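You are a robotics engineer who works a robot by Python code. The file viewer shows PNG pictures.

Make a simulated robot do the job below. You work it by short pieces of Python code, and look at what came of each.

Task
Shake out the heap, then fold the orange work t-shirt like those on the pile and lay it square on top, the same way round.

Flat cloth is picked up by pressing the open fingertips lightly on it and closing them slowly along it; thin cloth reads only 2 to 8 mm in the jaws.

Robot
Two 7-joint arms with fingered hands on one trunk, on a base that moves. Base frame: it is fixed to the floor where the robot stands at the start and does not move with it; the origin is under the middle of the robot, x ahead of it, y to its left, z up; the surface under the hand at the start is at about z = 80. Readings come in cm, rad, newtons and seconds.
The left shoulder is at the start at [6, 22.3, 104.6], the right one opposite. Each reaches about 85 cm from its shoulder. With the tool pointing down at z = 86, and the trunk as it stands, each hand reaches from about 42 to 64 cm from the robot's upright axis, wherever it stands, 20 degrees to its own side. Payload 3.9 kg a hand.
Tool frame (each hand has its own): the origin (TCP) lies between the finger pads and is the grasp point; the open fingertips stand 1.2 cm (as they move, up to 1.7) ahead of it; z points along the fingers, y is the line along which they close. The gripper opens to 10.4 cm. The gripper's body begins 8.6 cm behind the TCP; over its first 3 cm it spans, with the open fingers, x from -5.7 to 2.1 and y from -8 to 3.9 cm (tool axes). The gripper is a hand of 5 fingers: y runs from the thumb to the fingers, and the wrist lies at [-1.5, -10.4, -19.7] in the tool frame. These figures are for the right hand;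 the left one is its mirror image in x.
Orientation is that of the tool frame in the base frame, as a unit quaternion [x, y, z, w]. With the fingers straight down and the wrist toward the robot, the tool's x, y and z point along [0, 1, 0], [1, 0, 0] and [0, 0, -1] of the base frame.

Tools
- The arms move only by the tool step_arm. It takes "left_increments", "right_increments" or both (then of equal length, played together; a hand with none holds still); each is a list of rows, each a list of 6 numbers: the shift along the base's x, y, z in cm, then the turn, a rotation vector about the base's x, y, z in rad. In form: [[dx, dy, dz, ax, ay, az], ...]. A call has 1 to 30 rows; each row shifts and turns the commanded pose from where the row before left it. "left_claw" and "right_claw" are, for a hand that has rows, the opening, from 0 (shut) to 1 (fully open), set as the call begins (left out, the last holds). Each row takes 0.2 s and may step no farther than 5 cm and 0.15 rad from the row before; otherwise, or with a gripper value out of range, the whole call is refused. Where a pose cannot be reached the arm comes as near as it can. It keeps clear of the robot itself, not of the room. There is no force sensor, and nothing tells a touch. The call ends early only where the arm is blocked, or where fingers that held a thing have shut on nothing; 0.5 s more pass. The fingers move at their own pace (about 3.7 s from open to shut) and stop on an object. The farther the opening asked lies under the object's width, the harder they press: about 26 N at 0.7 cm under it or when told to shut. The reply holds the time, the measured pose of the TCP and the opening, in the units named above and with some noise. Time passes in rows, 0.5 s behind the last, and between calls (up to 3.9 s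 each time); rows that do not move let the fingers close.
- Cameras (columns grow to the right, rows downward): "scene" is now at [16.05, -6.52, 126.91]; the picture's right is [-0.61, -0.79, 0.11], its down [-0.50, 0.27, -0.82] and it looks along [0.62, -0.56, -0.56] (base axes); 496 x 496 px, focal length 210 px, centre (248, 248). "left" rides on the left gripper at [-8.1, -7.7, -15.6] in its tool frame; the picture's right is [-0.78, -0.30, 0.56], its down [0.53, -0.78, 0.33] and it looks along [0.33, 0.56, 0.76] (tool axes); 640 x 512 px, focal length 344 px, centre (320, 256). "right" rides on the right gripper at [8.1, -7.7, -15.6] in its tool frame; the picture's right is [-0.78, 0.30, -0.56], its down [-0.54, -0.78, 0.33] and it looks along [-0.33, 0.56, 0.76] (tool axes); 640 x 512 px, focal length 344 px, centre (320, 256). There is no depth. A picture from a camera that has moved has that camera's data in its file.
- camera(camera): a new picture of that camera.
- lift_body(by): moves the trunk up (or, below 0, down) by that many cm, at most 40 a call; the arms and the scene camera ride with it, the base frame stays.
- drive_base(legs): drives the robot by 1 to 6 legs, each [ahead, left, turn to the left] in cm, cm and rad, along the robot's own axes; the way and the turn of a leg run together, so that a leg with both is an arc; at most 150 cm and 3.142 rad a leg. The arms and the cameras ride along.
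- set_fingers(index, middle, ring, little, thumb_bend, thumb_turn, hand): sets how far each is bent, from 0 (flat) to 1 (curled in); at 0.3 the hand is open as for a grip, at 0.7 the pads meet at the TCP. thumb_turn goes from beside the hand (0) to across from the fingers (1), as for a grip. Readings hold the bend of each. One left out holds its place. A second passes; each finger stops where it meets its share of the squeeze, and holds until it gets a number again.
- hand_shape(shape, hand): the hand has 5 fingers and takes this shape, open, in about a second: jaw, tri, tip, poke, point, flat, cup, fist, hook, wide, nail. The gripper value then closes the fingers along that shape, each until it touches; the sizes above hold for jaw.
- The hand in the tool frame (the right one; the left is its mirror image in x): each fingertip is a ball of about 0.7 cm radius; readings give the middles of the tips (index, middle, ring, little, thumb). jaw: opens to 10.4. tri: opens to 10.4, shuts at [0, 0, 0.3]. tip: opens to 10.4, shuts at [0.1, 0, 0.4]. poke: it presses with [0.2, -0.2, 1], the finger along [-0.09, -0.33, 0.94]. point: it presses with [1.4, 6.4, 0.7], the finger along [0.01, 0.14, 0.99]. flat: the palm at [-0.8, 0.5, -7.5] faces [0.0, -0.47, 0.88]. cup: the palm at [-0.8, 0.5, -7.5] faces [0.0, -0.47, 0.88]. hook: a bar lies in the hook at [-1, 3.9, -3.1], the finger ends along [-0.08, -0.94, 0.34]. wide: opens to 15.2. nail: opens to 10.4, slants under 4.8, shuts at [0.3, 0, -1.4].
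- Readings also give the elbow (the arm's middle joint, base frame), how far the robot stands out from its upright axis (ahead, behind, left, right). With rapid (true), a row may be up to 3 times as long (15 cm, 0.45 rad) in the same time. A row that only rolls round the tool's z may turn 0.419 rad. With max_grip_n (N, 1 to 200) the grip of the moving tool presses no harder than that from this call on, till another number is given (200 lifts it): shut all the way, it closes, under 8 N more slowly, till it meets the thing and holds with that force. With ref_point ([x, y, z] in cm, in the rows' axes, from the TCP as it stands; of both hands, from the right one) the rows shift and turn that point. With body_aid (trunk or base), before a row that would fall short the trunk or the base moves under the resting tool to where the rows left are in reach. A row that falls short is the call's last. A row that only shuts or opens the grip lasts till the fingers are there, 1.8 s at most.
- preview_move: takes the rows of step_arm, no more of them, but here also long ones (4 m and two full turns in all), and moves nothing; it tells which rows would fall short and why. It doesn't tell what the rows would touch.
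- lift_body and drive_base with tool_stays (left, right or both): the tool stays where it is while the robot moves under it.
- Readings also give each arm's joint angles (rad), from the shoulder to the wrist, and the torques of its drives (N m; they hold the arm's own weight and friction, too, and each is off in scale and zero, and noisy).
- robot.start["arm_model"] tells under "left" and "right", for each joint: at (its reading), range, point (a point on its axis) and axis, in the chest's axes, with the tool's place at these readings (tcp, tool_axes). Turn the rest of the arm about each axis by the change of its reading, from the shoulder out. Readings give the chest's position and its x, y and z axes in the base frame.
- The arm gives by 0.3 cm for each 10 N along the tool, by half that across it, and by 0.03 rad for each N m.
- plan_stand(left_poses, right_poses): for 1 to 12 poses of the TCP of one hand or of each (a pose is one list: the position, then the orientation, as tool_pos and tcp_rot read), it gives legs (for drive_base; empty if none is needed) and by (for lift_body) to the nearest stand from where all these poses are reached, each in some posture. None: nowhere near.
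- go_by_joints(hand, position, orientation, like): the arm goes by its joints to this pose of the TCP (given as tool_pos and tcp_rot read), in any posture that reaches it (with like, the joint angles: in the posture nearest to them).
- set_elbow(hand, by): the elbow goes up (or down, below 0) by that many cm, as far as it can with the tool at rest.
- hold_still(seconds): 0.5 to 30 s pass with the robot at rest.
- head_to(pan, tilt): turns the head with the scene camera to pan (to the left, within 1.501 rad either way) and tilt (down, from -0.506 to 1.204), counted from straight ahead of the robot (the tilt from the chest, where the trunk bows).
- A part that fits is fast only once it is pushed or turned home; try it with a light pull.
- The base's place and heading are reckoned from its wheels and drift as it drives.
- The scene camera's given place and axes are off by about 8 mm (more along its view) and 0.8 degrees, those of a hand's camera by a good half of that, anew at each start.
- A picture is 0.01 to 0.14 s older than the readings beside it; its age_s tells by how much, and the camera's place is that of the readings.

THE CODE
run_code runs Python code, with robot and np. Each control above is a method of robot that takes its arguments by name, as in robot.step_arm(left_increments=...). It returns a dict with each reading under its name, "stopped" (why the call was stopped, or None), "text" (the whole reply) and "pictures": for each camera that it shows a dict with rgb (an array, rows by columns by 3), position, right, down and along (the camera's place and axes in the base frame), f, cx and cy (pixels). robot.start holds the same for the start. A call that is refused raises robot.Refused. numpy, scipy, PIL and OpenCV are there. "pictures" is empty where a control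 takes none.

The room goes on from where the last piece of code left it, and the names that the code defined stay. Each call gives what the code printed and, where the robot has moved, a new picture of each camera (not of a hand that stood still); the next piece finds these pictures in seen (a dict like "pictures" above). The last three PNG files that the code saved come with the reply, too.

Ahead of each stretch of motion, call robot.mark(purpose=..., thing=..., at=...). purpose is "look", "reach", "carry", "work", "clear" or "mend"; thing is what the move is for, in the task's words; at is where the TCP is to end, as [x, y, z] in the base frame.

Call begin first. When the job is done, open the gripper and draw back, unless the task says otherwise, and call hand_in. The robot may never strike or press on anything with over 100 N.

Request:
begin()

```text
The code runs in /workdir/runs/start0.
t: 0.0
left_tool_pos: [49.55, -0.83, 103.99]
left_tcp_rot: [0.707, 0.707, 0.0, 0.0]
left_opening: 10.36
left_shape: jaw
left_bend: [0.3, 0.3, 0.3, 0.3, 0.3, 0.97]
left_fingertips: [[-0.58, 5.77, 0.24], [0.99, 5.88, 0.38], [2.85, 5.95, 0.0], [4.28, 5.75, -1.94], [-0.05, -5.89, 0.15]]
left_joint angles: [2.112, 0.3, -1.381, 1.737, 1.323, -1.714, 1.395]
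left_joint torques: [14.93, 0.54, 5.94, -3.55, -0.71, 0.08, -0.03]
left_elbow: [35.6, 30.1, 116.4]
right_tool_pos: [36.69, -48.73, 103.37]
right_tcp_rot: [0.706, 0.708, -0.001, -0.001]
right_opening: 10.36
right_shape: jaw
right_bend: [0.3, 0.3, 0.3, 0.3, 0.3, 0.97]
right_fingertips: [[0.58, 5.78, 0.35], [-1.08, 5.86, 0.38], [-2.81, 5.89, 0.05], [-4.32, 5.71, -1.92], [0.0, -5.86, 0.25]]
right_joint angles: [0.955, 2.07, -0.471, 1.934, 1.962, -1.134, 0.117]
right_joint torques: [1.94, 8.44, 7.21, -1.28, -0.12, 0.76, 0.16]
right_elbow: [-3.2, -51.5, 116.4]
trunk travel left (down, up): [-17.1, 22.1]
robot x, y, heading: [0.04, 0.28, 0.001]
stands out: [57.0, 43.0, 36.0, 58.0]
chest position: [2.11, -0.21, 105.2]
chest axes: [[0.9847, 0.0004, -0.1741], [0.0, 1.0, 0.002], [0.1741, -0.0019, 0.9847]]
head pan, tilt: [-0.668, 0.456]
at 0 s; pictures: scene, right, left
```

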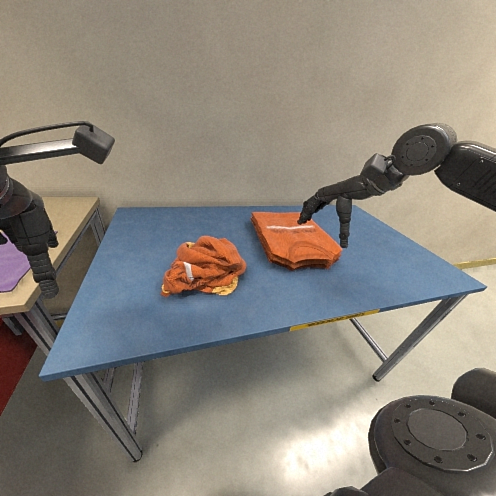

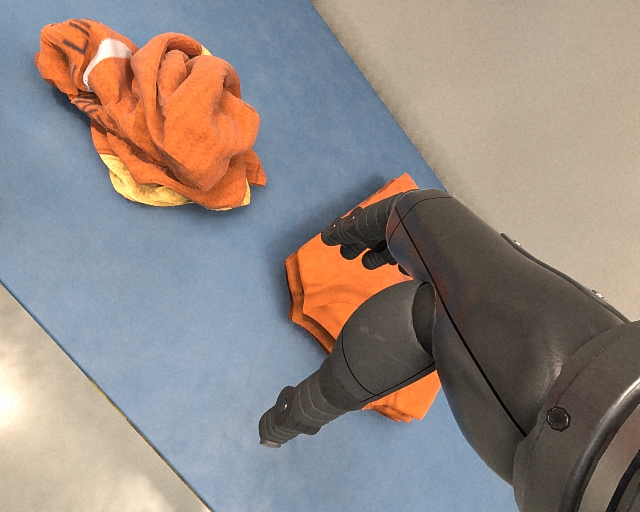

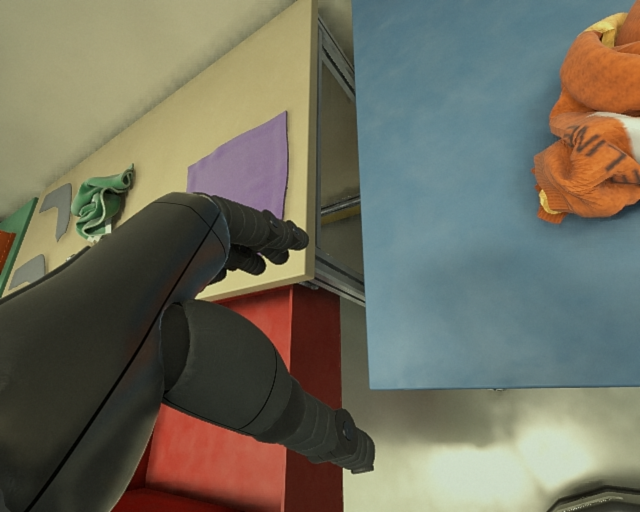

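```python
import numpy as np, cv2, json
from PIL import Image
S=robot.start
print(S.keys())
for k,v in S['pictures'].items():
    print(k,{a:b for a,b in v.items() if a!='rgb'}, v['rgb'].shape)
print(json.dumps(S['arm_model'],default=lambda o:o.tolist()))
print(S['text'])
def up(pic,box,scale,name):
    x0,y0,x1,y1=box
    im=Image.fromarray(pic['rgb'][y0:y1,x0:x1]).resize((int((x1-x0)*scale),int((y1-y0)*scale)),Image.BICUBIC)
    im.save(name)
up(S['pictures']['scene'],(140,180,380,320),5,'a.png')
up(S['pictures']['right'],(20,0,460,440),2.4,'b.png')
```

```text
dict_keys(['stopped', 'text', 't', 'left_tool_pos', 'left_tcp_rot', 'left_opening', 'left_shape', 'left_bend', 'left_fingertips', 'left_joint angles', 'left_joint torques', 'left_elbow', 'right_tool_pos', 'right_tcp_rot', 'right_opening', 'right_shape', 'right_bend', 'right_fingertips', 'right_joint angles', 'right_joint torques', 'right_elbow', 'trunk travel left (down, up)', 'robot x, y, heading', 'stands out', 'chest position', 'chest axes', 'head pan, tilt', 'pictures', 'arm_model'])
scene {'position': array([ 16.05,  -6.52, 126.91]), 'right': array([-0.6102, -0.7851,  0.1063]), 'down': array([-0.4966,  0.2744, -0.8235]), 'along': array([ 0.6173, -0.5553, -0.5573]), 'f': 210.4, 'cx': 248.0, 'cy': 248.0, 'age_s': 0.031} (496, 496, 3)
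right {'position': array([ 29.01, -40.58, 118.94]), 'right': array([ 0.2993, -0.7751,  0.5564]), 'down': array([-0.7772, -0.5364, -0.3291]), 'along': array([ 0.5535, -0.3339, -0.763 ]), 'f': 344.3, 'cx': 320.0, 'cy': 256.0, 'age_s': 0.043} (512, 640, 3)
left {'position': array([ 41.83,  -8.96, 119.57]), 'right': array([-0.2969, -0.7767, -0.5556]), 'down': array([-0.7763,  0.5351, -0.3331]), 'along': array([ 0.5559,  0.3325, -0.7619]), 'f': 344.3, 'cx': 320.0, 'cy': 256.0, 'age_s': 0.026} (512, 640, 3)
{"left": {"at": [2.11202, 0.2995, -1.38003, 1.73608, 1.32296, -1.71409, 1.39399], "range": [[-1.15192, 2.96706], [-0.40143, 2.56563], [-2.56563, 2.56563], [0.03491, 2.51327], [-2.86234, 2.86234], [-2.00713, 2.00713], [-3.00197, 3.00197]], "point": [[3.91, 15.56, 0.02], [3.91, 22.51, 0.01], [11.96, 25.42, 4.84], [31.03, 30.33, 16.76], [32.82, 21.18, 20.05], [33.09, 1.16, 24.75], [37.12, 1.15, 21.0]], "axis": [[-0.0003, -1.0, 0.0019], [-0.5159, 0.0018, 0.8567], [-0.8186, -0.2958, -0.4923], [0.5544, -0.183, -0.8119], [-0.0133, 0.9735, -0.2285], [-0.6708, -0.1782, -0.72], [-0.7321, 0.0032, 0.6812]], "slides": [false, false, false, false, false, false, false], "tcp": [46.82, -0.42, 7.16], "tool_axes": [[0.0008, 1.0, -0.0038], [0.9846, -0.0002, 0.1747], [0.1747, -0.0039, -0.9846]]}, "right": {"at": [0.95522, 2.06944, -0.47194, 1.93417, 1.96245, -1.13377, 0.11781], "range": [[-1.15192, 2.96706], [-0.40143, 2.56563], [-2.56563, 2.56563], [0.03491, 2.51327], [-2.86234, 2.86234], [-2.00713, 2.00713], [-3.00197, 3.00197]], "point": [[3.9, -15.15, 0.08], [3.9, -22.1, 0.09], [0.05, -30.72, 2.82], [-7.24, -51.28, 10.18], [1.57, -52.02, 14.6], [20.57, -49.77, 22.14], [24.58, -49.78, 18.38]], "axis": [[-0.0003, -1.0, 0.0019], [-0.5767, -0.0014, -0.8169], [-0.391, -0.8775, 0.2776], [-0.3767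, 0.4277, 0.8217], [0.9239, 0.1093, 0.3666], [0.0819, -0.9926, 0.0896], [0.7297, -0.0016, -0.6838]], "slides": [false, false, false, false, false, false, false], "tcp": [34.24, -48.32, 4.49], "tool_axes": [[-0.0016, 1.0, -0.004], [0.9852, 0.0022, 0.1712], [0.1712, -0.0036, -0.9852]]}}
t: 0.0
left_tool_pos: [49.55, -0.83, 103.99]
left_tcp_rot: [0.707, 0.707, 0.0, 0.0]
left_opening: 10.36
left_shape: jaw
left_bend: [0.3, 0.3, 0.3, 0.3, 0.3, 0.97]
left_fingertips: [[-0.58, 5.77, 0.24], [0.99, 5.88, 0.38], [2.85, 5.95, 0.0], [4.28, 5.75, -1.94], [-0.05, -5.89, 0.15]]
left_joint angles: [2.112, 0.3, -1.381, 1.737, 1.323, -1.714, 1.395]
left_joint torques: [14.93, 0.54, 5.94, -3.55, -0.71, 0.08, -0.03]
left_elbow: [35.6, 30.1, 116.4]
right_tool_pos: [36.69, -48.73, 103.37]
right_tcp_rot: [0.706, 0.708, -0.001, -0.001]
right_opening: 10.36
right_shape: jaw
right_bend: [0.3, 0.3, 0.3, 0.3, 0.3, 0.97]
right_fingertips: [[0.58, 5.78, 0.35], [-1.08, 5.86, 0.38], [-2.81, 5.89, 0.05], [-4.32, 5.71, -1.92], [0.0, -5.86, 0.25]]
right_joint angles: [0.955, 2.07, -0.471, 1.934, 1.962, -1.134, 0.117]
right_joint torques: [1.94, 8.44, 7.21, -1.28, -0.12, 0.76, 0.16]
right_elbow: [-3.2, -51.5, 116.4]
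trunk travel left (down, up): [-17.1, 22.1]
robot x, y, heading: [0.04, 0.28, 0.001]
stands out: [57.0, 43.0, 36.0, 58.0]
chest position: [2.11, -0.21, 105.2]
chest axes: [[0.9847, 0.0004, -0.1741], [0.0, 1.0, 0.002], [0.1741, -0.0019, 0.9847]]
head pan, tilt: [-0.668, 0.456]
at 0 s; pictures: a.png, b.png
```

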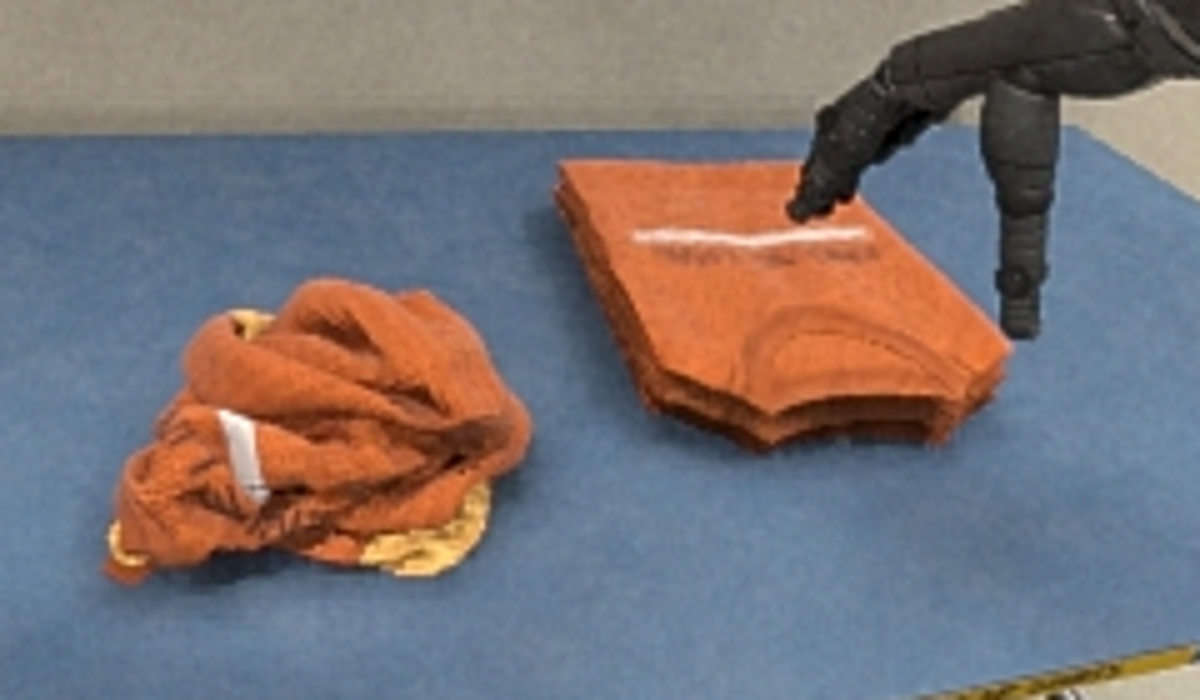

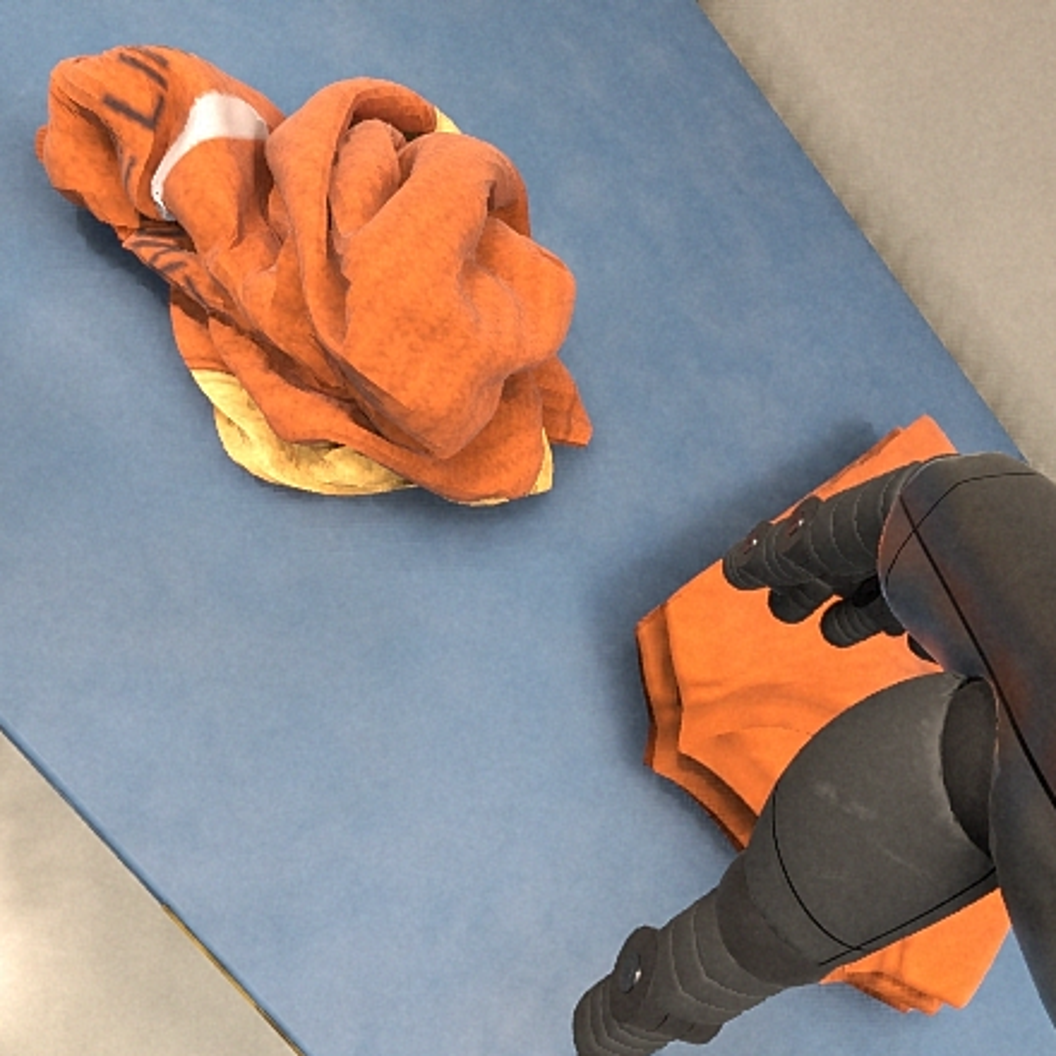

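```python
def ray(pic,u,v):
    d=pic['along']+pic['right']*(u-pic['cx'])/pic['f']+pic['down']*(v-pic['cy'])/pic['f']
    return np.array(pic['position'],float),d/np.linalg.norm(d)
def onz(pic,u,v,z=80):
    o,d=ray(pic,u,v); return o+d*(z-o[2])/d[2]
def proj(pic,P):
    P=np.asarray(P,float)-pic['position']
    w=P@pic['along']
    return np.stack([pic['cx']+pic['f']*(P@pic['right'])/w, pic['cy']+pic['f']*(P@pic['down'])/w],-1)
def tri(obs):
    A=np.zeros((3,3));b=np.zeros(3)
    for pic,u,v in obs:
        o,d=ray(pic,u,v);M=np.eye(3)-np.outer(d,d);A+=M;b+=M@o
    P=np.linalg.solve(A,b)
    err=[np.linalg.norm(np.cross(P-ray(*o)[0],ray(*o)[1])) for o in obs]
    return P.round(2),np.round(err,2)
def topdown(pic,xr=(20,130),yr=(-130,30),z=80,s=6,name=None,grid=10):
    # image up = +x, image left = +y
    H=int((xr[1]-xr[0])*s);W=int((yr[1]-yr[0])*s)
    X=xr[1]-(np.arange(H)+.5)/s;Y=yr[1]-(np.arange(W)+.5)/s
    P=np.stack([np.repeat(X[:,None],W,1),np.repeat(Y[None],H,0),np.full((H,W),float(z))],-1)
    uv=proj(pic,P).astype(np.float32)
    w=(P-pic['position'])@pic['along']
    uv[w<=0]=-1
    im=cv2.remap(pic['rgb'],uv[...,0]-.5+.5,uv[...,1],cv2.INTER_CUBIC)
    im=np.ascontiguousarray(im)
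    if grid:
        ov=im.copy()
        for x in range(int(np.ceil(xr[0]/grid))*grid,int(xr[1])+1,grid):
            r=int((xr[1]-x)*s);cv2.line(ov,(0,r),(W,r),(255,255,255),1)
        for y in range(int(np.ceil(yr[0]/grid))*grid,int(yr[1])+1,grid):
            c=int((yr[1]-y)*s);cv2.line(ov,(c,0),(c,H),(255,255,255),1)
        im=cv2.addWeighted(im,.7,ov,.3,0)
        for x in range(int(np.ceil(xr[0]/grid))*grid,int(xr[1])+1,grid):
            r=int((xr[1]-x)*s);cv2.putText(im,str(x),(2,r-2),0,.45,(255,255,0),1)
        for y in range(int(np.ceil(yr[0]/grid))*grid,int(yr[1])+1,grid):
            c=int((yr[1]-y)*s);cv2.putText(im,str(y),(c+2,12),0,.45,(255,255,0),1)
    if name: Image.fromarray(im).save(name)
    return im
P0=S['pictures']
for k in P0: topdown(P0[k],xr=(-10,130),yr=(-150,30),name=k+'_td.png')
sc=P0['scene']
for u,v in [(39,377),(117,207),(355,205),(487,287)]: print(onz(sc,u,v))
print(onz(P0['left'],370,389))
print(tri([(sc,39,377),(P0['left'],370,389)]))
```

```text
[52.96457641  9.25928569 80.        ]
[126.8880481  -18.67269021  80.        ]
[  73.25843928 -148.06614016   80.        ]
[   2.68263104 -117.68583727   80.        ]
[50.50398186  8.41235267 80.        ]
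(array([49.87,  7.46, 83.57]), array([0.58, 0.58]))
at 0 s; pictures: scene_td.png, right_td.png, left_td.png
```

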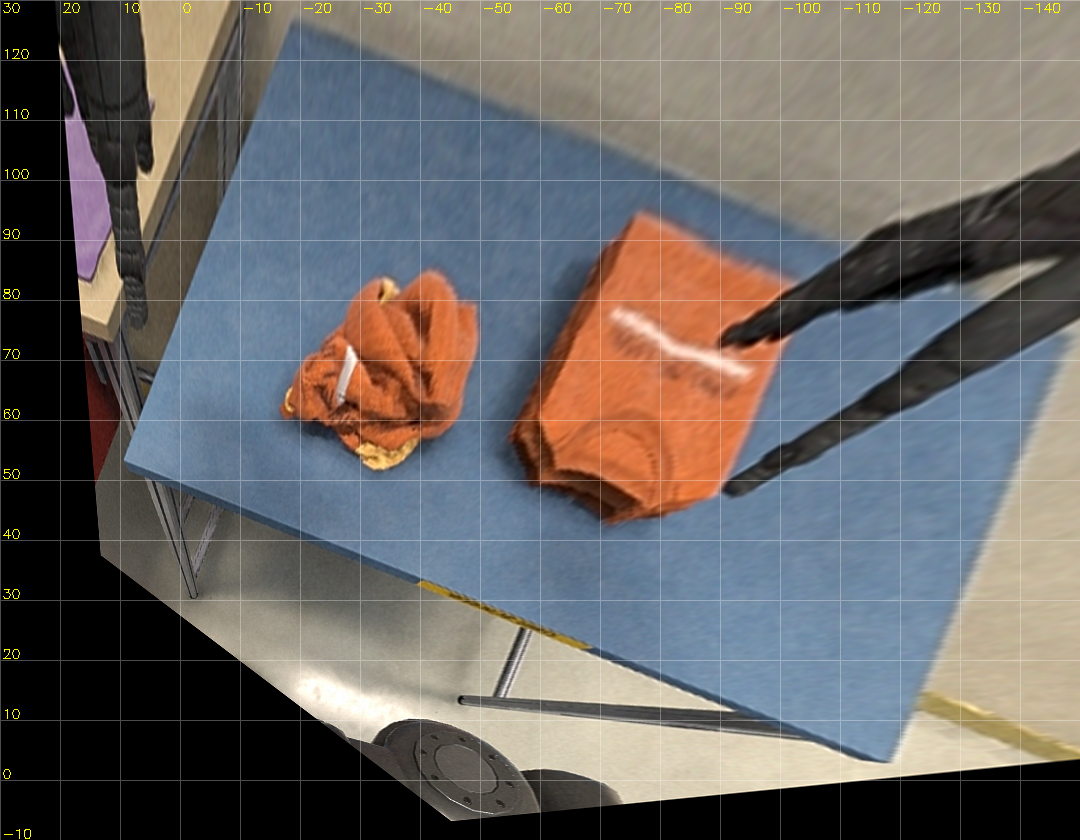

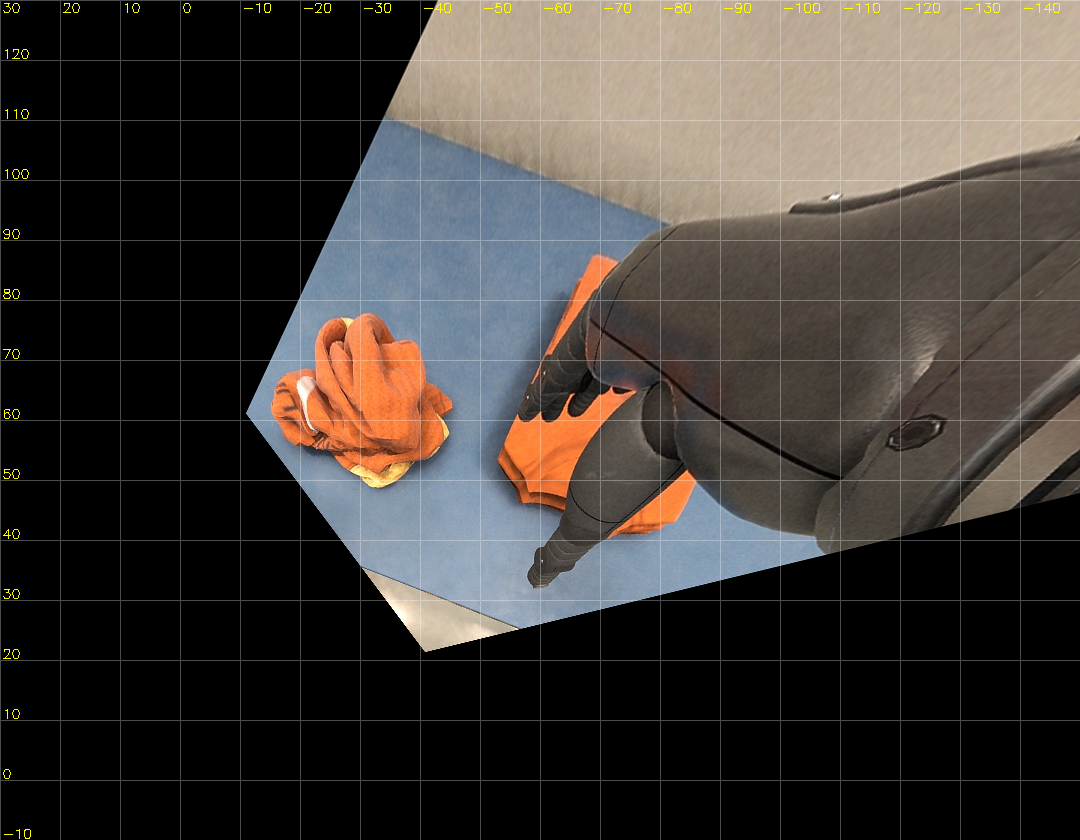

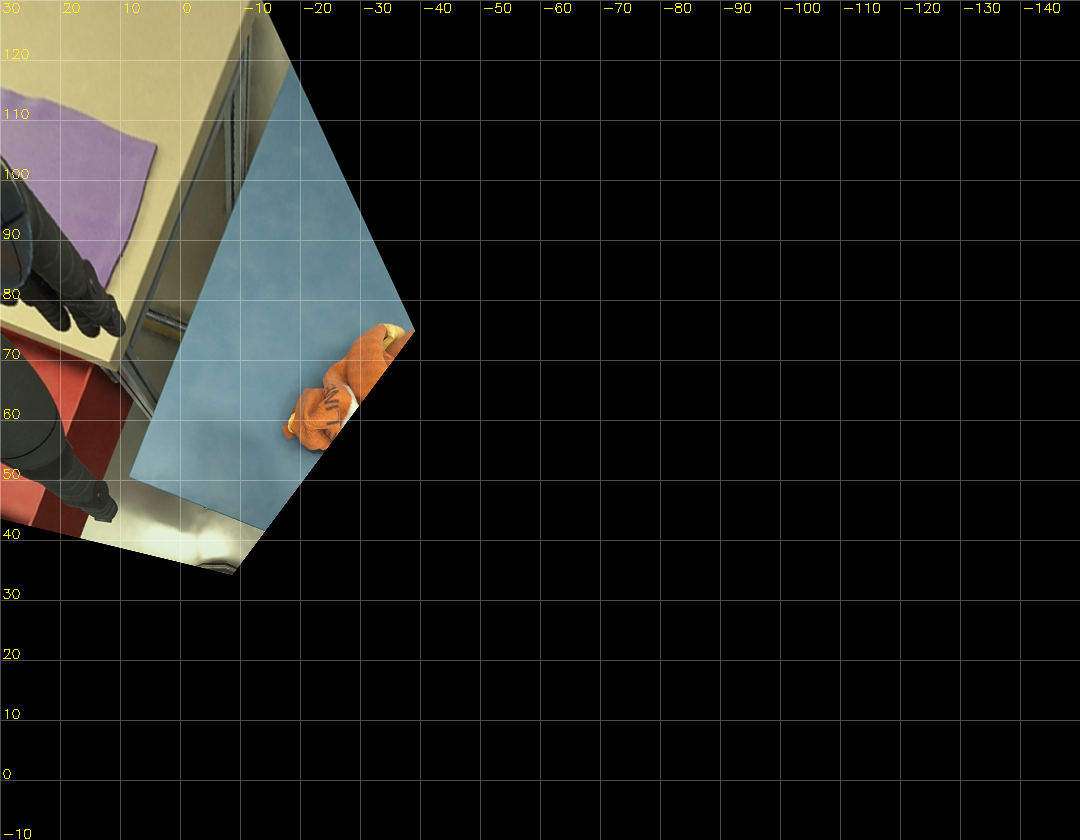

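```python
def shot(cam,n=1):
    ps=[robot.camera(camera=cam)['pictures'][cam] for i in range(n)]
    p=dict(ps[-1]); p['rgb']=np.mean([q['rgb'].astype(float) for q in ps],0).round().astype(np.uint8)
    return p
r=robot.camera(camera='scene'); print(r['text'])
A0={k:shot(k,4) for k in ['scene','left','right']}
up(A0['left'],(500,0,640,240),5,'a.png')
up(A0['right'],(260,160,460,440),4.5,'b.png')
up(A0['right'],(25,5,285,225),5,'c.png')
```

```text
taken
at 0 s; pictures: a.png, b.png, c.png
```

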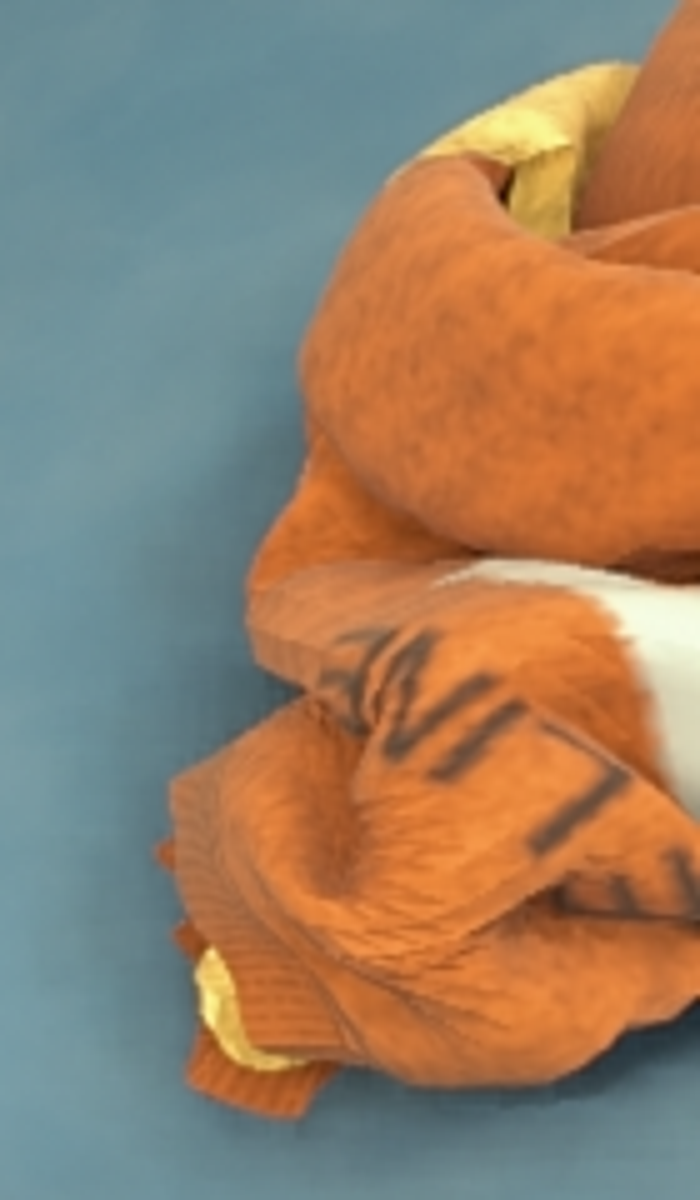

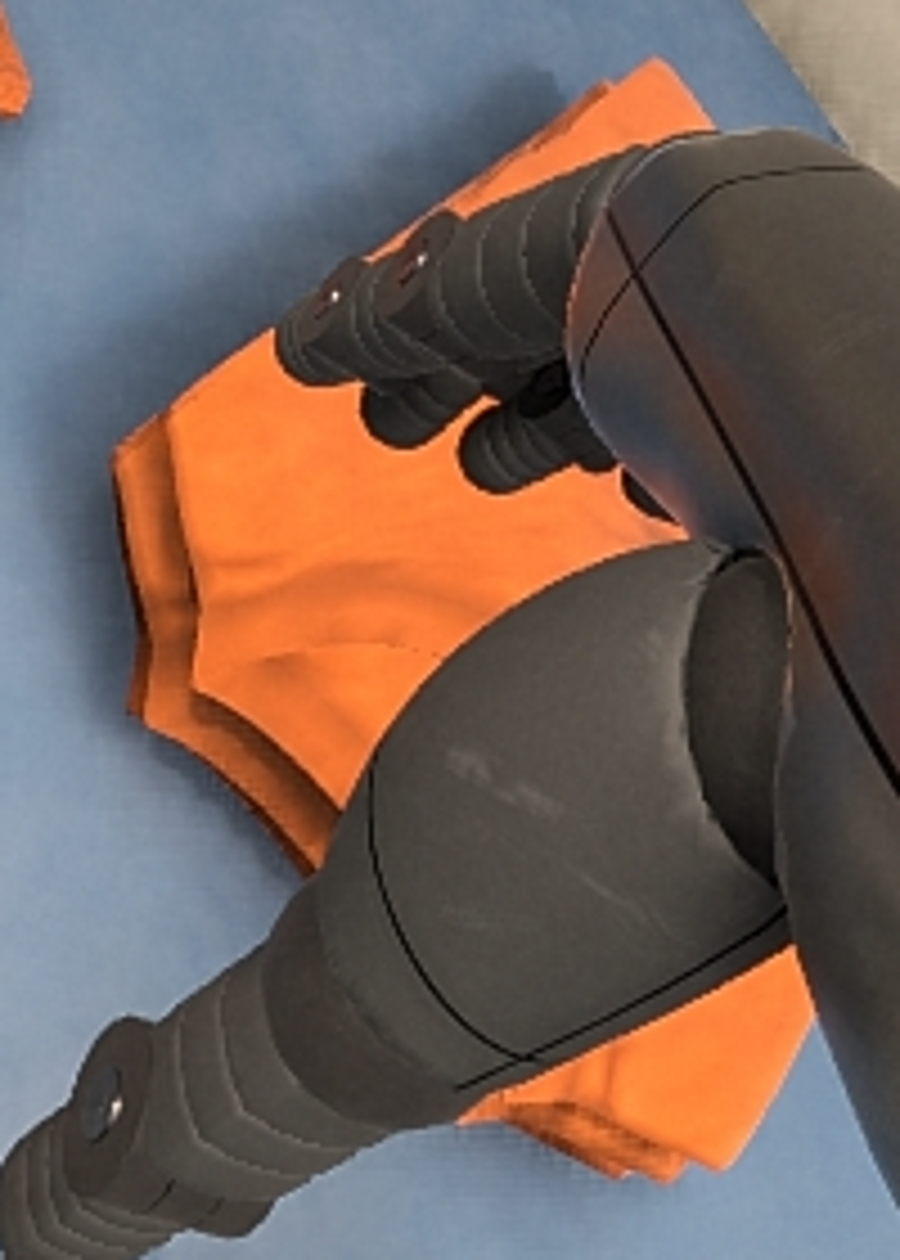

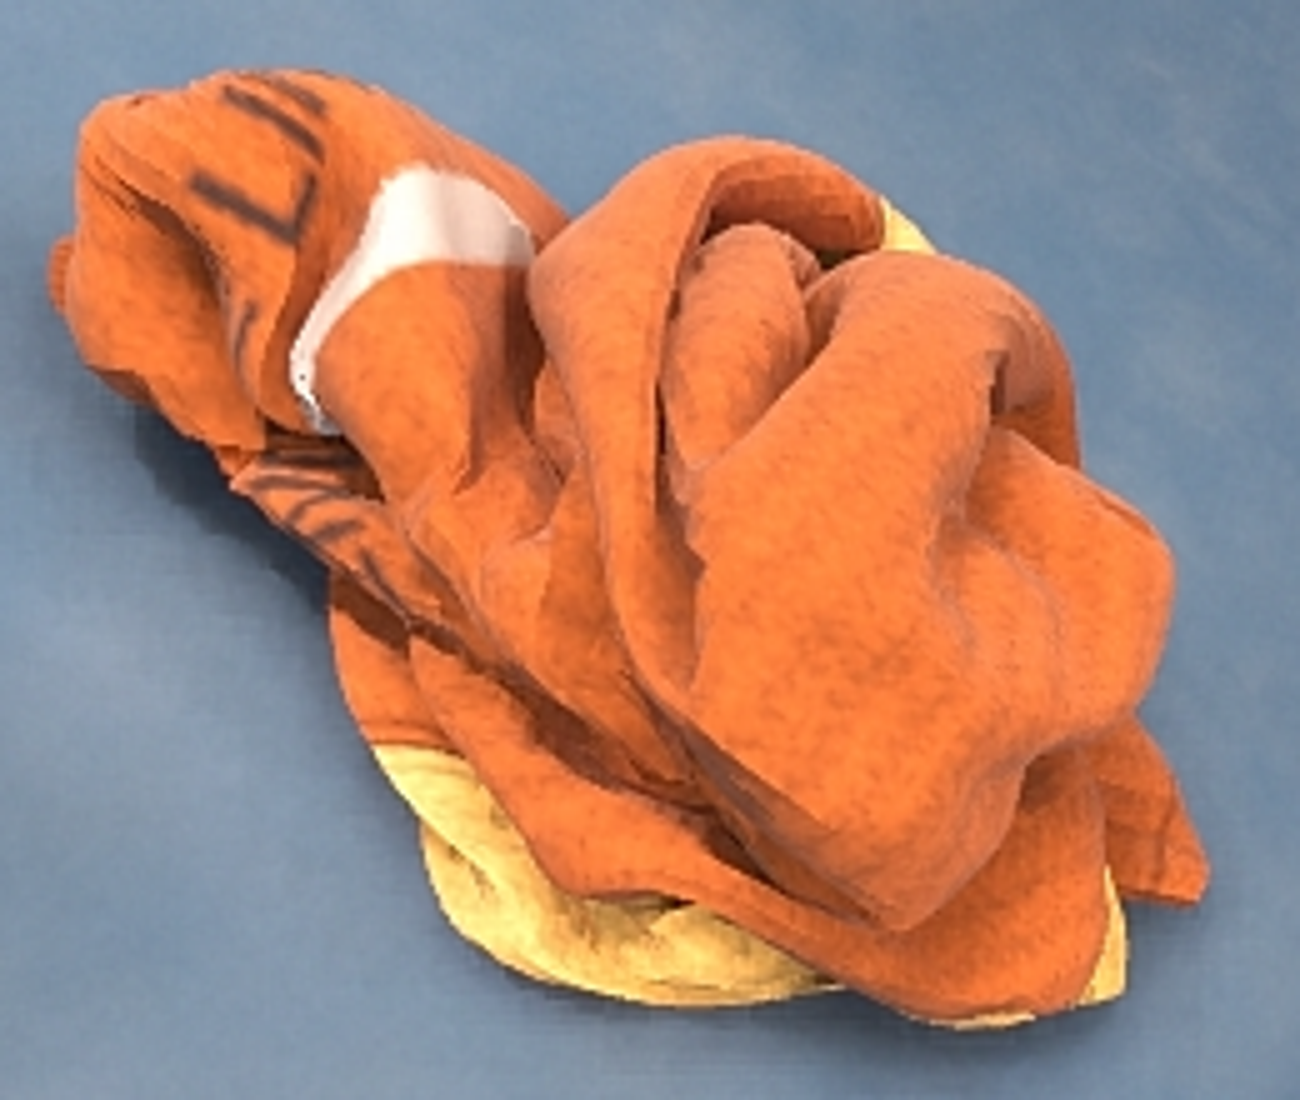

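```python
sc,rc,lc=A0['scene'],A0['right'],A0['left']
pts={'farleft':((251.6,212),(406,172.9)),'lsh':((272,253.6),(297.3,251.6)),'lneck':((294,262.6),(302.9,312.9)),'rsh':((342.4,250),(421.6,419.6))}
for k,(a,b) in pts.items(): print(k,tri([(sc,*a),(rc,*b)]))
from scipy.spatial.transform import Rotation as Rot
def tips(r,h):
    R=Rot.from_quat(r[h+'_tcp_rot']).as_matrix(); return np.array(r[h+'_tool_pos'])+np.array(r[h+'_fingertips'])@R.T
im=cv2.resize(sc['rgb'],None,fx=2.5,fy=2.5,interpolation=cv2.INTER_CUBIC)
for h in ['left','right']:
    for p in proj(sc,tips(S,h)): cv2.circle(im,(int(p[0]*2.5),int(p[1]*2.5)),3,(0,255,0),-1)
Image.fromarray(im).save('a.png')
ims=[]
for h in ['left','right']:
    im=A0[h]['rgb'].copy()
    for p in proj(A0[h],tips(S,h)): cv2.circle(im,(int(p[0]),int(p[1])),2,(0,255,0),-1)
    ims.append(im)
Image.fromarray(np.hstack(ims)).save('b.png')
```

```text
farleft (array([ 80.72, -65.13,  86.32]), array([1.6, 1.6]))
lsh (array([ 52.64, -51.72,  86.43]), array([1.22, 1.22]))
lneck (array([ 45.92, -55.27,  86.19]), array([0.97, 0.97]))
rsh (array([ 40.05, -72.08,  89.6 ]), array([0.52, 0.52]))
at 0 s; pictures: a.png, b.png
```

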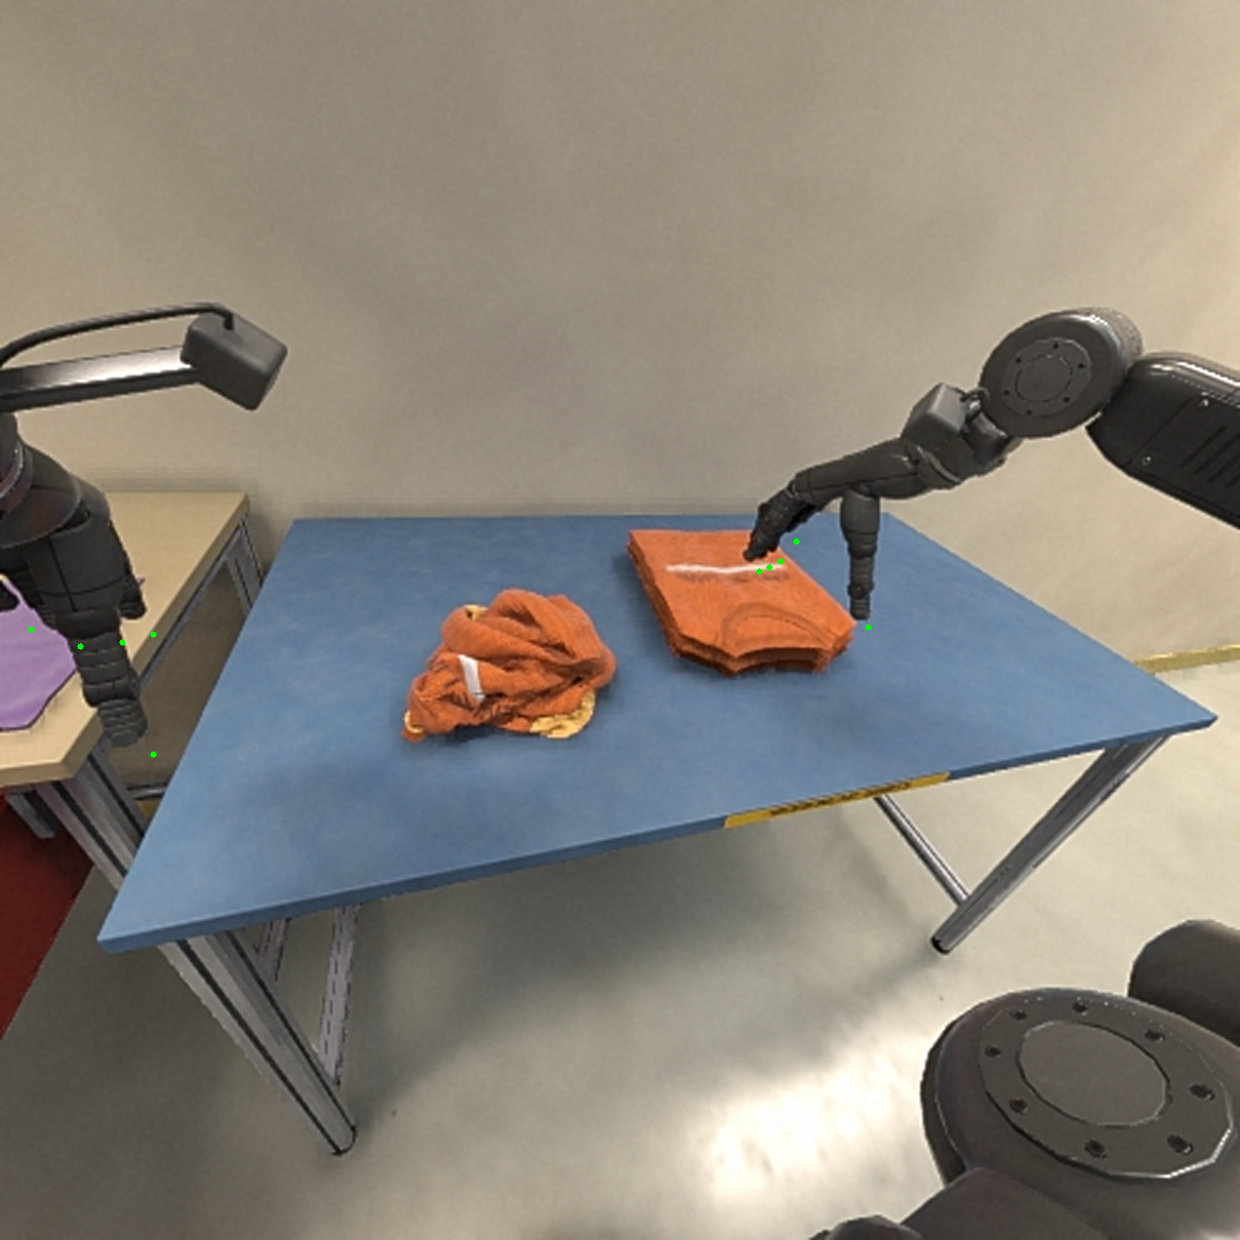

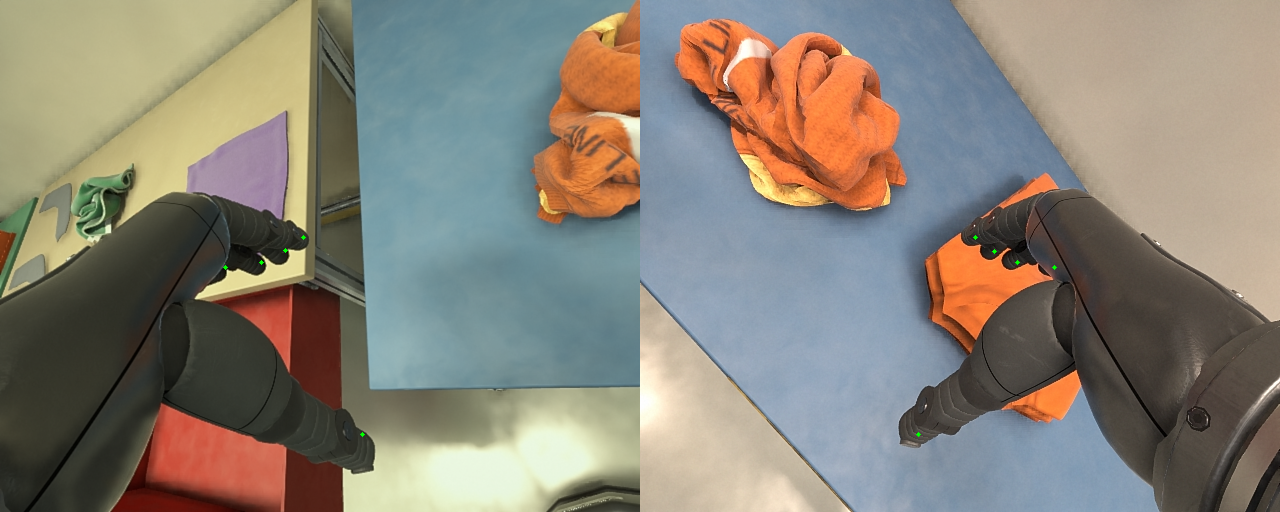

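```python
from scipy.optimize import least_squares
AM=S['arm_model']
def rotm(ax,t):
    ax=np.asarray(ax,float);ax=ax/np.linalg.norm(ax)
    K=np.array([[0,-ax[2],ax[1]],[ax[2],0,-ax[0]],[-ax[1],ax[0],0]])
    return np.eye(3)+np.sin(t)*K+(1-np.cos(t))*K@K
def fk(h,q,full=False):
    m=AM[h];R=np.eye(3);t=np.zeros(3);pts=[];axs=[]
    for i in range(7):
        p=np.array(m['point'][i]);pts.append(R@p+t);axs.append(R@np.array(m['axis'][i]))
        Ri=rotm(m['axis'][i],q[i]-m['at'][i]);ti=p-Ri@p
        t=R@ti+t;R=R@Ri
    P=R@np.array(m['tcp'])+t;Rt=R@np.array(m['tool_axes']).T
    return (P,Rt,np.array(pts),np.array(axs)) if full else (P,Rt)
def ik(h,P,R,q0=None,iters=80,margin=0.05):
    m=AM[h];lo=np.array(m['range'])[:,0]+margin;hi=np.array(m['range'])[:,1]-margin
    q=np.clip(np.array(m['at'] if q0 is None else q0,float),lo,hi)
    for it in range(iters):
        p,Rt,pts,axs=fk(h,q,True)
        e=np.r_[(P-p)/20,Rot.from_matrix(R@Rt.T).as_rotvec()]
        if np.linalg.norm(e)<2e-3: break
        J=np.vstack([np.cross(axs,p-pts).T/20,axs.T])
        free=np.ones(7,bool)
        for k in range(3):
            Jf=J*free
            dq=Jf.T@np.linalg.solve(Jf@Jf.T+0.003*np.eye(6),e)
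            bad=((q<=lo+1e-6)&(dq<0))|((q>=hi-1e-6)&(dq>0))
            if not bad.any():break
            free&=~bad
        dq*=min(1,0.4/max(1e-9,abs(dq).max()))
        q=np.clip(q+dq,lo,hi)
    return q,np.linalg.norm(e)
CP=np.array(S['chest position']);CR=np.array(S['chest axes']).T
print(CP+CR@fk('left',S['left_joint angles'])[0])
RD=np.array([[0,1,0],[1,0,0],[0,0,-1.]]).T
def ori(yaw=0,pitch=0,roll=0):
    # yaw about z; pitch>0 tilts fingers forward (away from wrist); roll about forward axis
    return rotm([0,0,1],yaw)@rotm([0,1,0],-pitch)@rotm([1,0,0],roll)@RD
seedR=[np.array(S['right_joint angles']),np.array(S['left_joint angles']),np.array([0.8,0.6,-0.6,1.5,1.5,-1.0,0.5])]
def reach(h,P,R,CP=CP,CR=CR):
    Pc=CR.T@(np.array(P,float)-CP);Rc=CR.T@R
    best=(None,9)
    for s in seedR:
        q,e=ik(h,Pc,Rc,s,iters=50)
        if e<best[1]:best=(q,e)
        if e<5e-3:break
    return best
import time;t0=time.time()
for yaw,pitch in [(0,0),(0,0.5),(-0.8,0),(-1.57,0)]:
    print('left yaw',yaw,'pitch',pitch)
    for x in range(90,19,-10):
        print(x,''.join('#' if reach('left',[x,y,81],ori(yaw,pitch))[1]<5e-3 else '.' for y in range(60,-41,-10)))
print(time.time()-t0)
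```

```text
[ 49.45574986  -0.60230589 104.06087595]
left yaw 0 pitch 0
90 ...........
80 ...........
70 .#######...
60 ########...
50 #########..
40 ####.####..
30 ##....##...
20 ##.........
left yaw 0 pitch 0.5
90 ...........
80 ..#####....
70 ########...
60 #########..
50 #########..
40 ###...###..
30 ##.....#...
20 ##.....#...
left yaw -0.8 pitch 0
90 ...........
80 ...........
70 ...#####...
60 .########..
50 #########..
40 #########..
30 ###....##..
20 ###....##..
left yaw -1.57 pitch 0
90 ...........
80 ...........
70 ...........
60 ..######...
50 .########..
40 ##########.
30 ##########.
20 ###....##..
8.166358232498169
at 0 s; pictures: none, as the robot has not moved
```

```python
robot.mark(purpose='look',thing='heap and table',at=[49.5,-0.8,104])
r=robot.head_to(pan=-0.2,tilt=0.8)
print(r['text'])
A1={'scene':shot('scene',4)};R1=r
im=cv2.resize(A1['scene']['rgb'],None,fx=2.5,fy=2.5,interpolation=cv2.INTER_CUBIC)
for h in ['left','right']:
    for p in proj(A1['scene'],tips(r,h)): cv2.circle(im,(int(p[0]*2.5),int(p[1]*2.5)),3,(0,255,0),-1)
Image.fromarray(im).save('a.png')
print({a:b for a,b in A1['scene'].items() if a!='rgb'})
```

```text
t: 1.3
left_tool_pos: [49.53, -0.81, 103.99]
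left_tcp_rot: [0.707, 0.707, 0.0, -0.001]
left_opening: 10.36
left_shape: jaw
left_bend: [0.3, 0.3, 0.3, 0.3, 0.3, 0.97]
left_fingertips: [[-0.58, 5.77, 0.24], [0.99, 5.88, 0.38], [2.85, 5.95, 0.0], [4.28, 5.75, -1.94], [-0.05, -5.89, 0.15]]
left_joint angles: [2.112, 0.3, -1.379, 1.737, 1.325, -1.716, 1.393]
left_joint torques: [14.77, 0.65, 6.08, -3.48, -0.67, 0.05, -0.07]
left_elbow: [35.6, 30.1, 116.4]
right_tool_pos: [36.66, -48.7, 103.38]
right_tcp_rot: [0.706, 0.708, -0.001, -0.002]
right_opening: 10.36
right_shape: jaw
right_bend: [0.3, 0.3, 0.3, 0.3, 0.3, 0.97]
right_fingertips: [[0.58, 5.78, 0.35], [-1.08, 5.86, 0.38], [-2.81, 5.89, 0.05], [-4.32, 5.71, -1.92], [0.0, -5.86, 0.25]]
right_joint angles: [0.956, 2.07, -0.471, 1.934, 1.963, -1.134, 0.119]
right_joint torques: [1.94, 8.59, 7.3, -1.15, -0.13, 0.74, 0.14]
right_elbow: [-3.2, -51.5, 116.4]
trunk travel left (down, up): [-17.1, 22.1]
robot x, y, heading: [0.04, 0.28, 0.001]
stands out: [57.0, 43.0, 36.0, 58.0]
chest position: [2.11, -0.21, 105.2]
chest axes: [[0.9847, 0.0004, -0.1741], [0.0, 1.0, 0.002], [0.1741, -0.0019, 0.9847]]
head pan, tilt: [-0.202, 0.799]
{'position': array([ 16.14,  -2.01, 123.56]), 'right': array([-0.1979, -0.9797,  0.0331]), 'down': array([-0.8132,  0.1453, -0.5635]), 'along': array([ 0.5473, -0.1384, -0.8254]), 'f': 210.4, 'cx': 248.0, 'cy': 248.0, 'age_s': 0.038}
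at 1 s; pictures: scene, a.png
```

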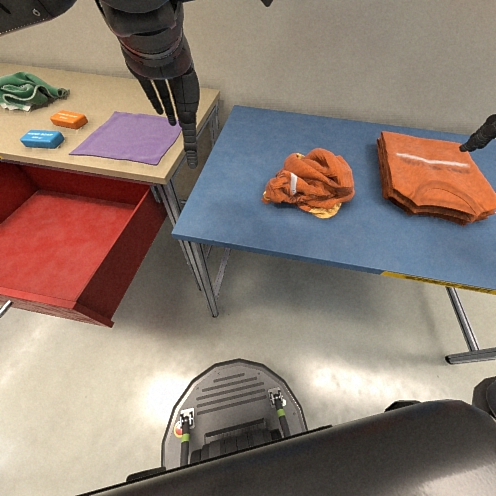

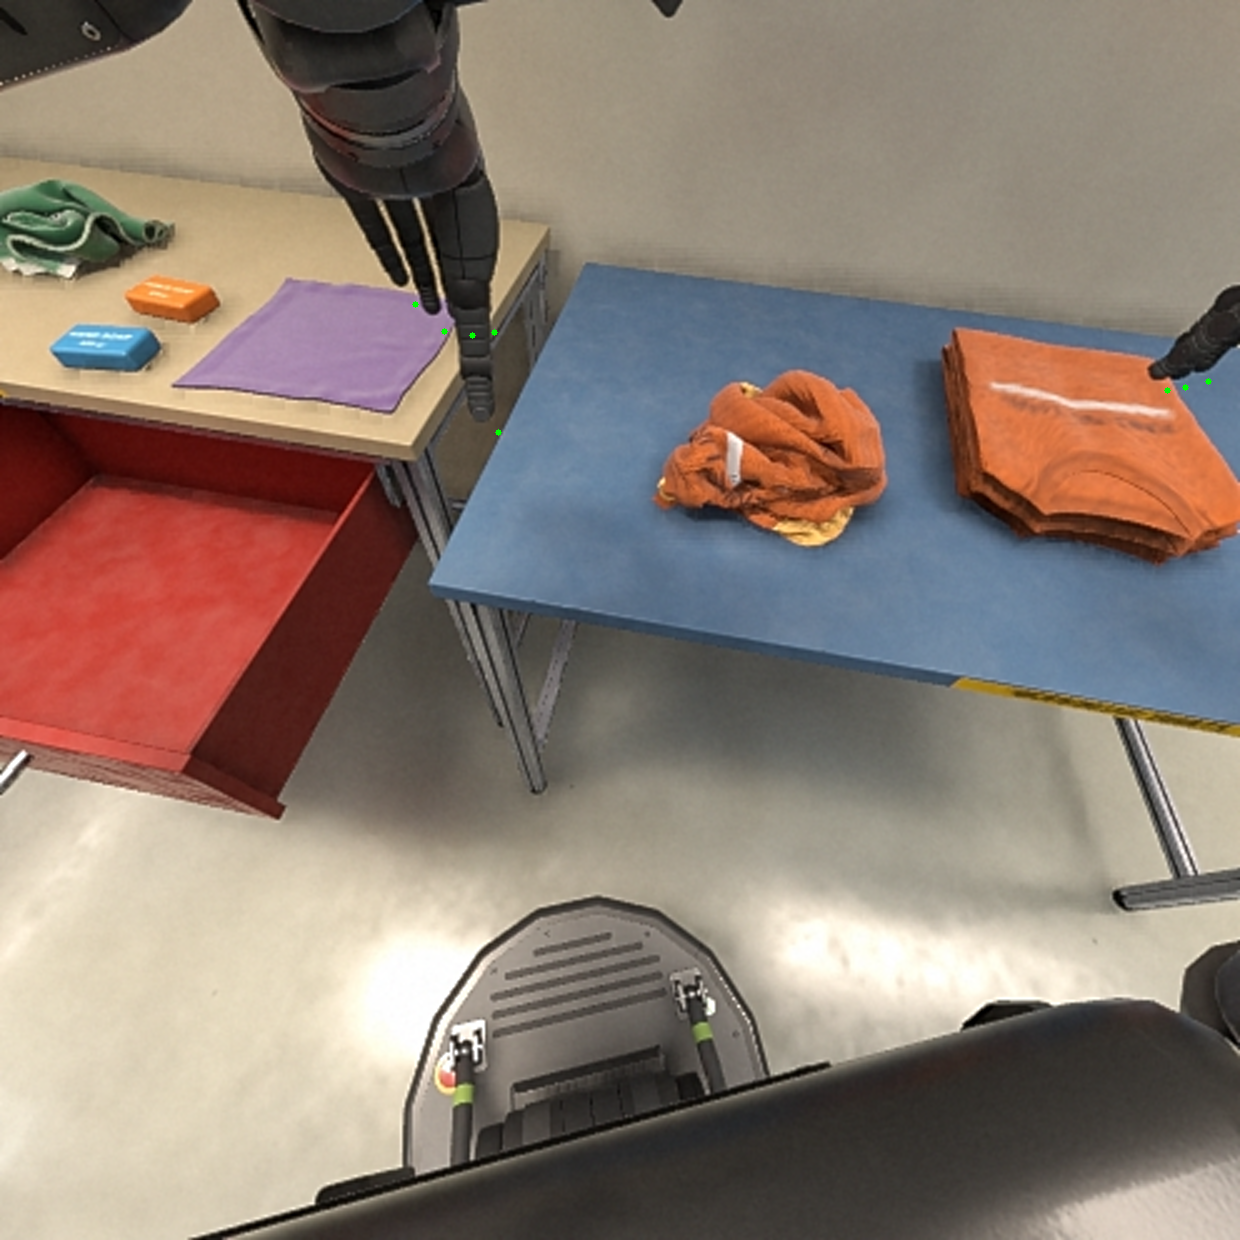

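```python
def crop(pic,c,half=20,s=8,marks=None):
    x0=int(c[0])-half;y0=int(c[1])-half
    M=np.array([[s,0,-(x0*s)+s/2-.5],[0,s,-(y0*s)+s/2-.5]],float)
    g=(255*(pic['rgb']/255.)**0.7).astype(np.uint8)
    im=cv2.warpAffine(g,M,(2*half*s,2*half*s),flags=cv2.INTER_CUBIC)
    for k in range(0,2*half+1):
        if (x0+k)%10==0: cv2.line(im,(k*s,0),(k*s,8),(255,255,0),1);cv2.putText(im,str(x0+k),(k*s+2,20),0,.4,(255,255,0),1)
        if (y0+k)%10==0: cv2.line(im,(0,k*s),(8,k*s),(255,255,0),1);cv2.putText(im,str(y0+k),(10,k*s+4),0,.4,(255,255,0),1)
    if marks is not None:
        for p in marks: cv2.circle(im,(int((p[0]-x0)*s),int((p[1]-y0)*s)),3,(0,255,0),-1)
    return im
s1=A1['scene']
T0={h:tips(S,h) for h in ['left','right']}
both=np.vstack([T0['left'],T0['right']])
row1=[crop(sc,(50,285),marks=proj(sc,both)),crop(sc,(344,240),marks=proj(sc,both)),crop(sc,(304,218),marks=proj(sc,both)),crop(sc,(52,243),marks=proj(sc,both))]
row2=[crop(s1,(192,160),marks=proj(s1,both)),crop(s1,(168,118),marks=proj(s1,both)),crop(s1,(468,146),marks=proj(s1,both)),crop(s1,(175,235))]
row3=[crop(lc,(358,455),40,4,marks=proj(lc,both)),crop(lc,(275,250),40,4,marks=proj(lc,both)),crop(rc,(280,425),40,4,marks=proj(rc,both)),crop(rc,(355,245),40,4,marks=proj(rc,both))]
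Image.fromarray(np.vstack([np.hstack(row1),np.hstack(row2),np.hstack(row3)])).save('a.png')
```

```text
at 1 s; pictures: a.png
```

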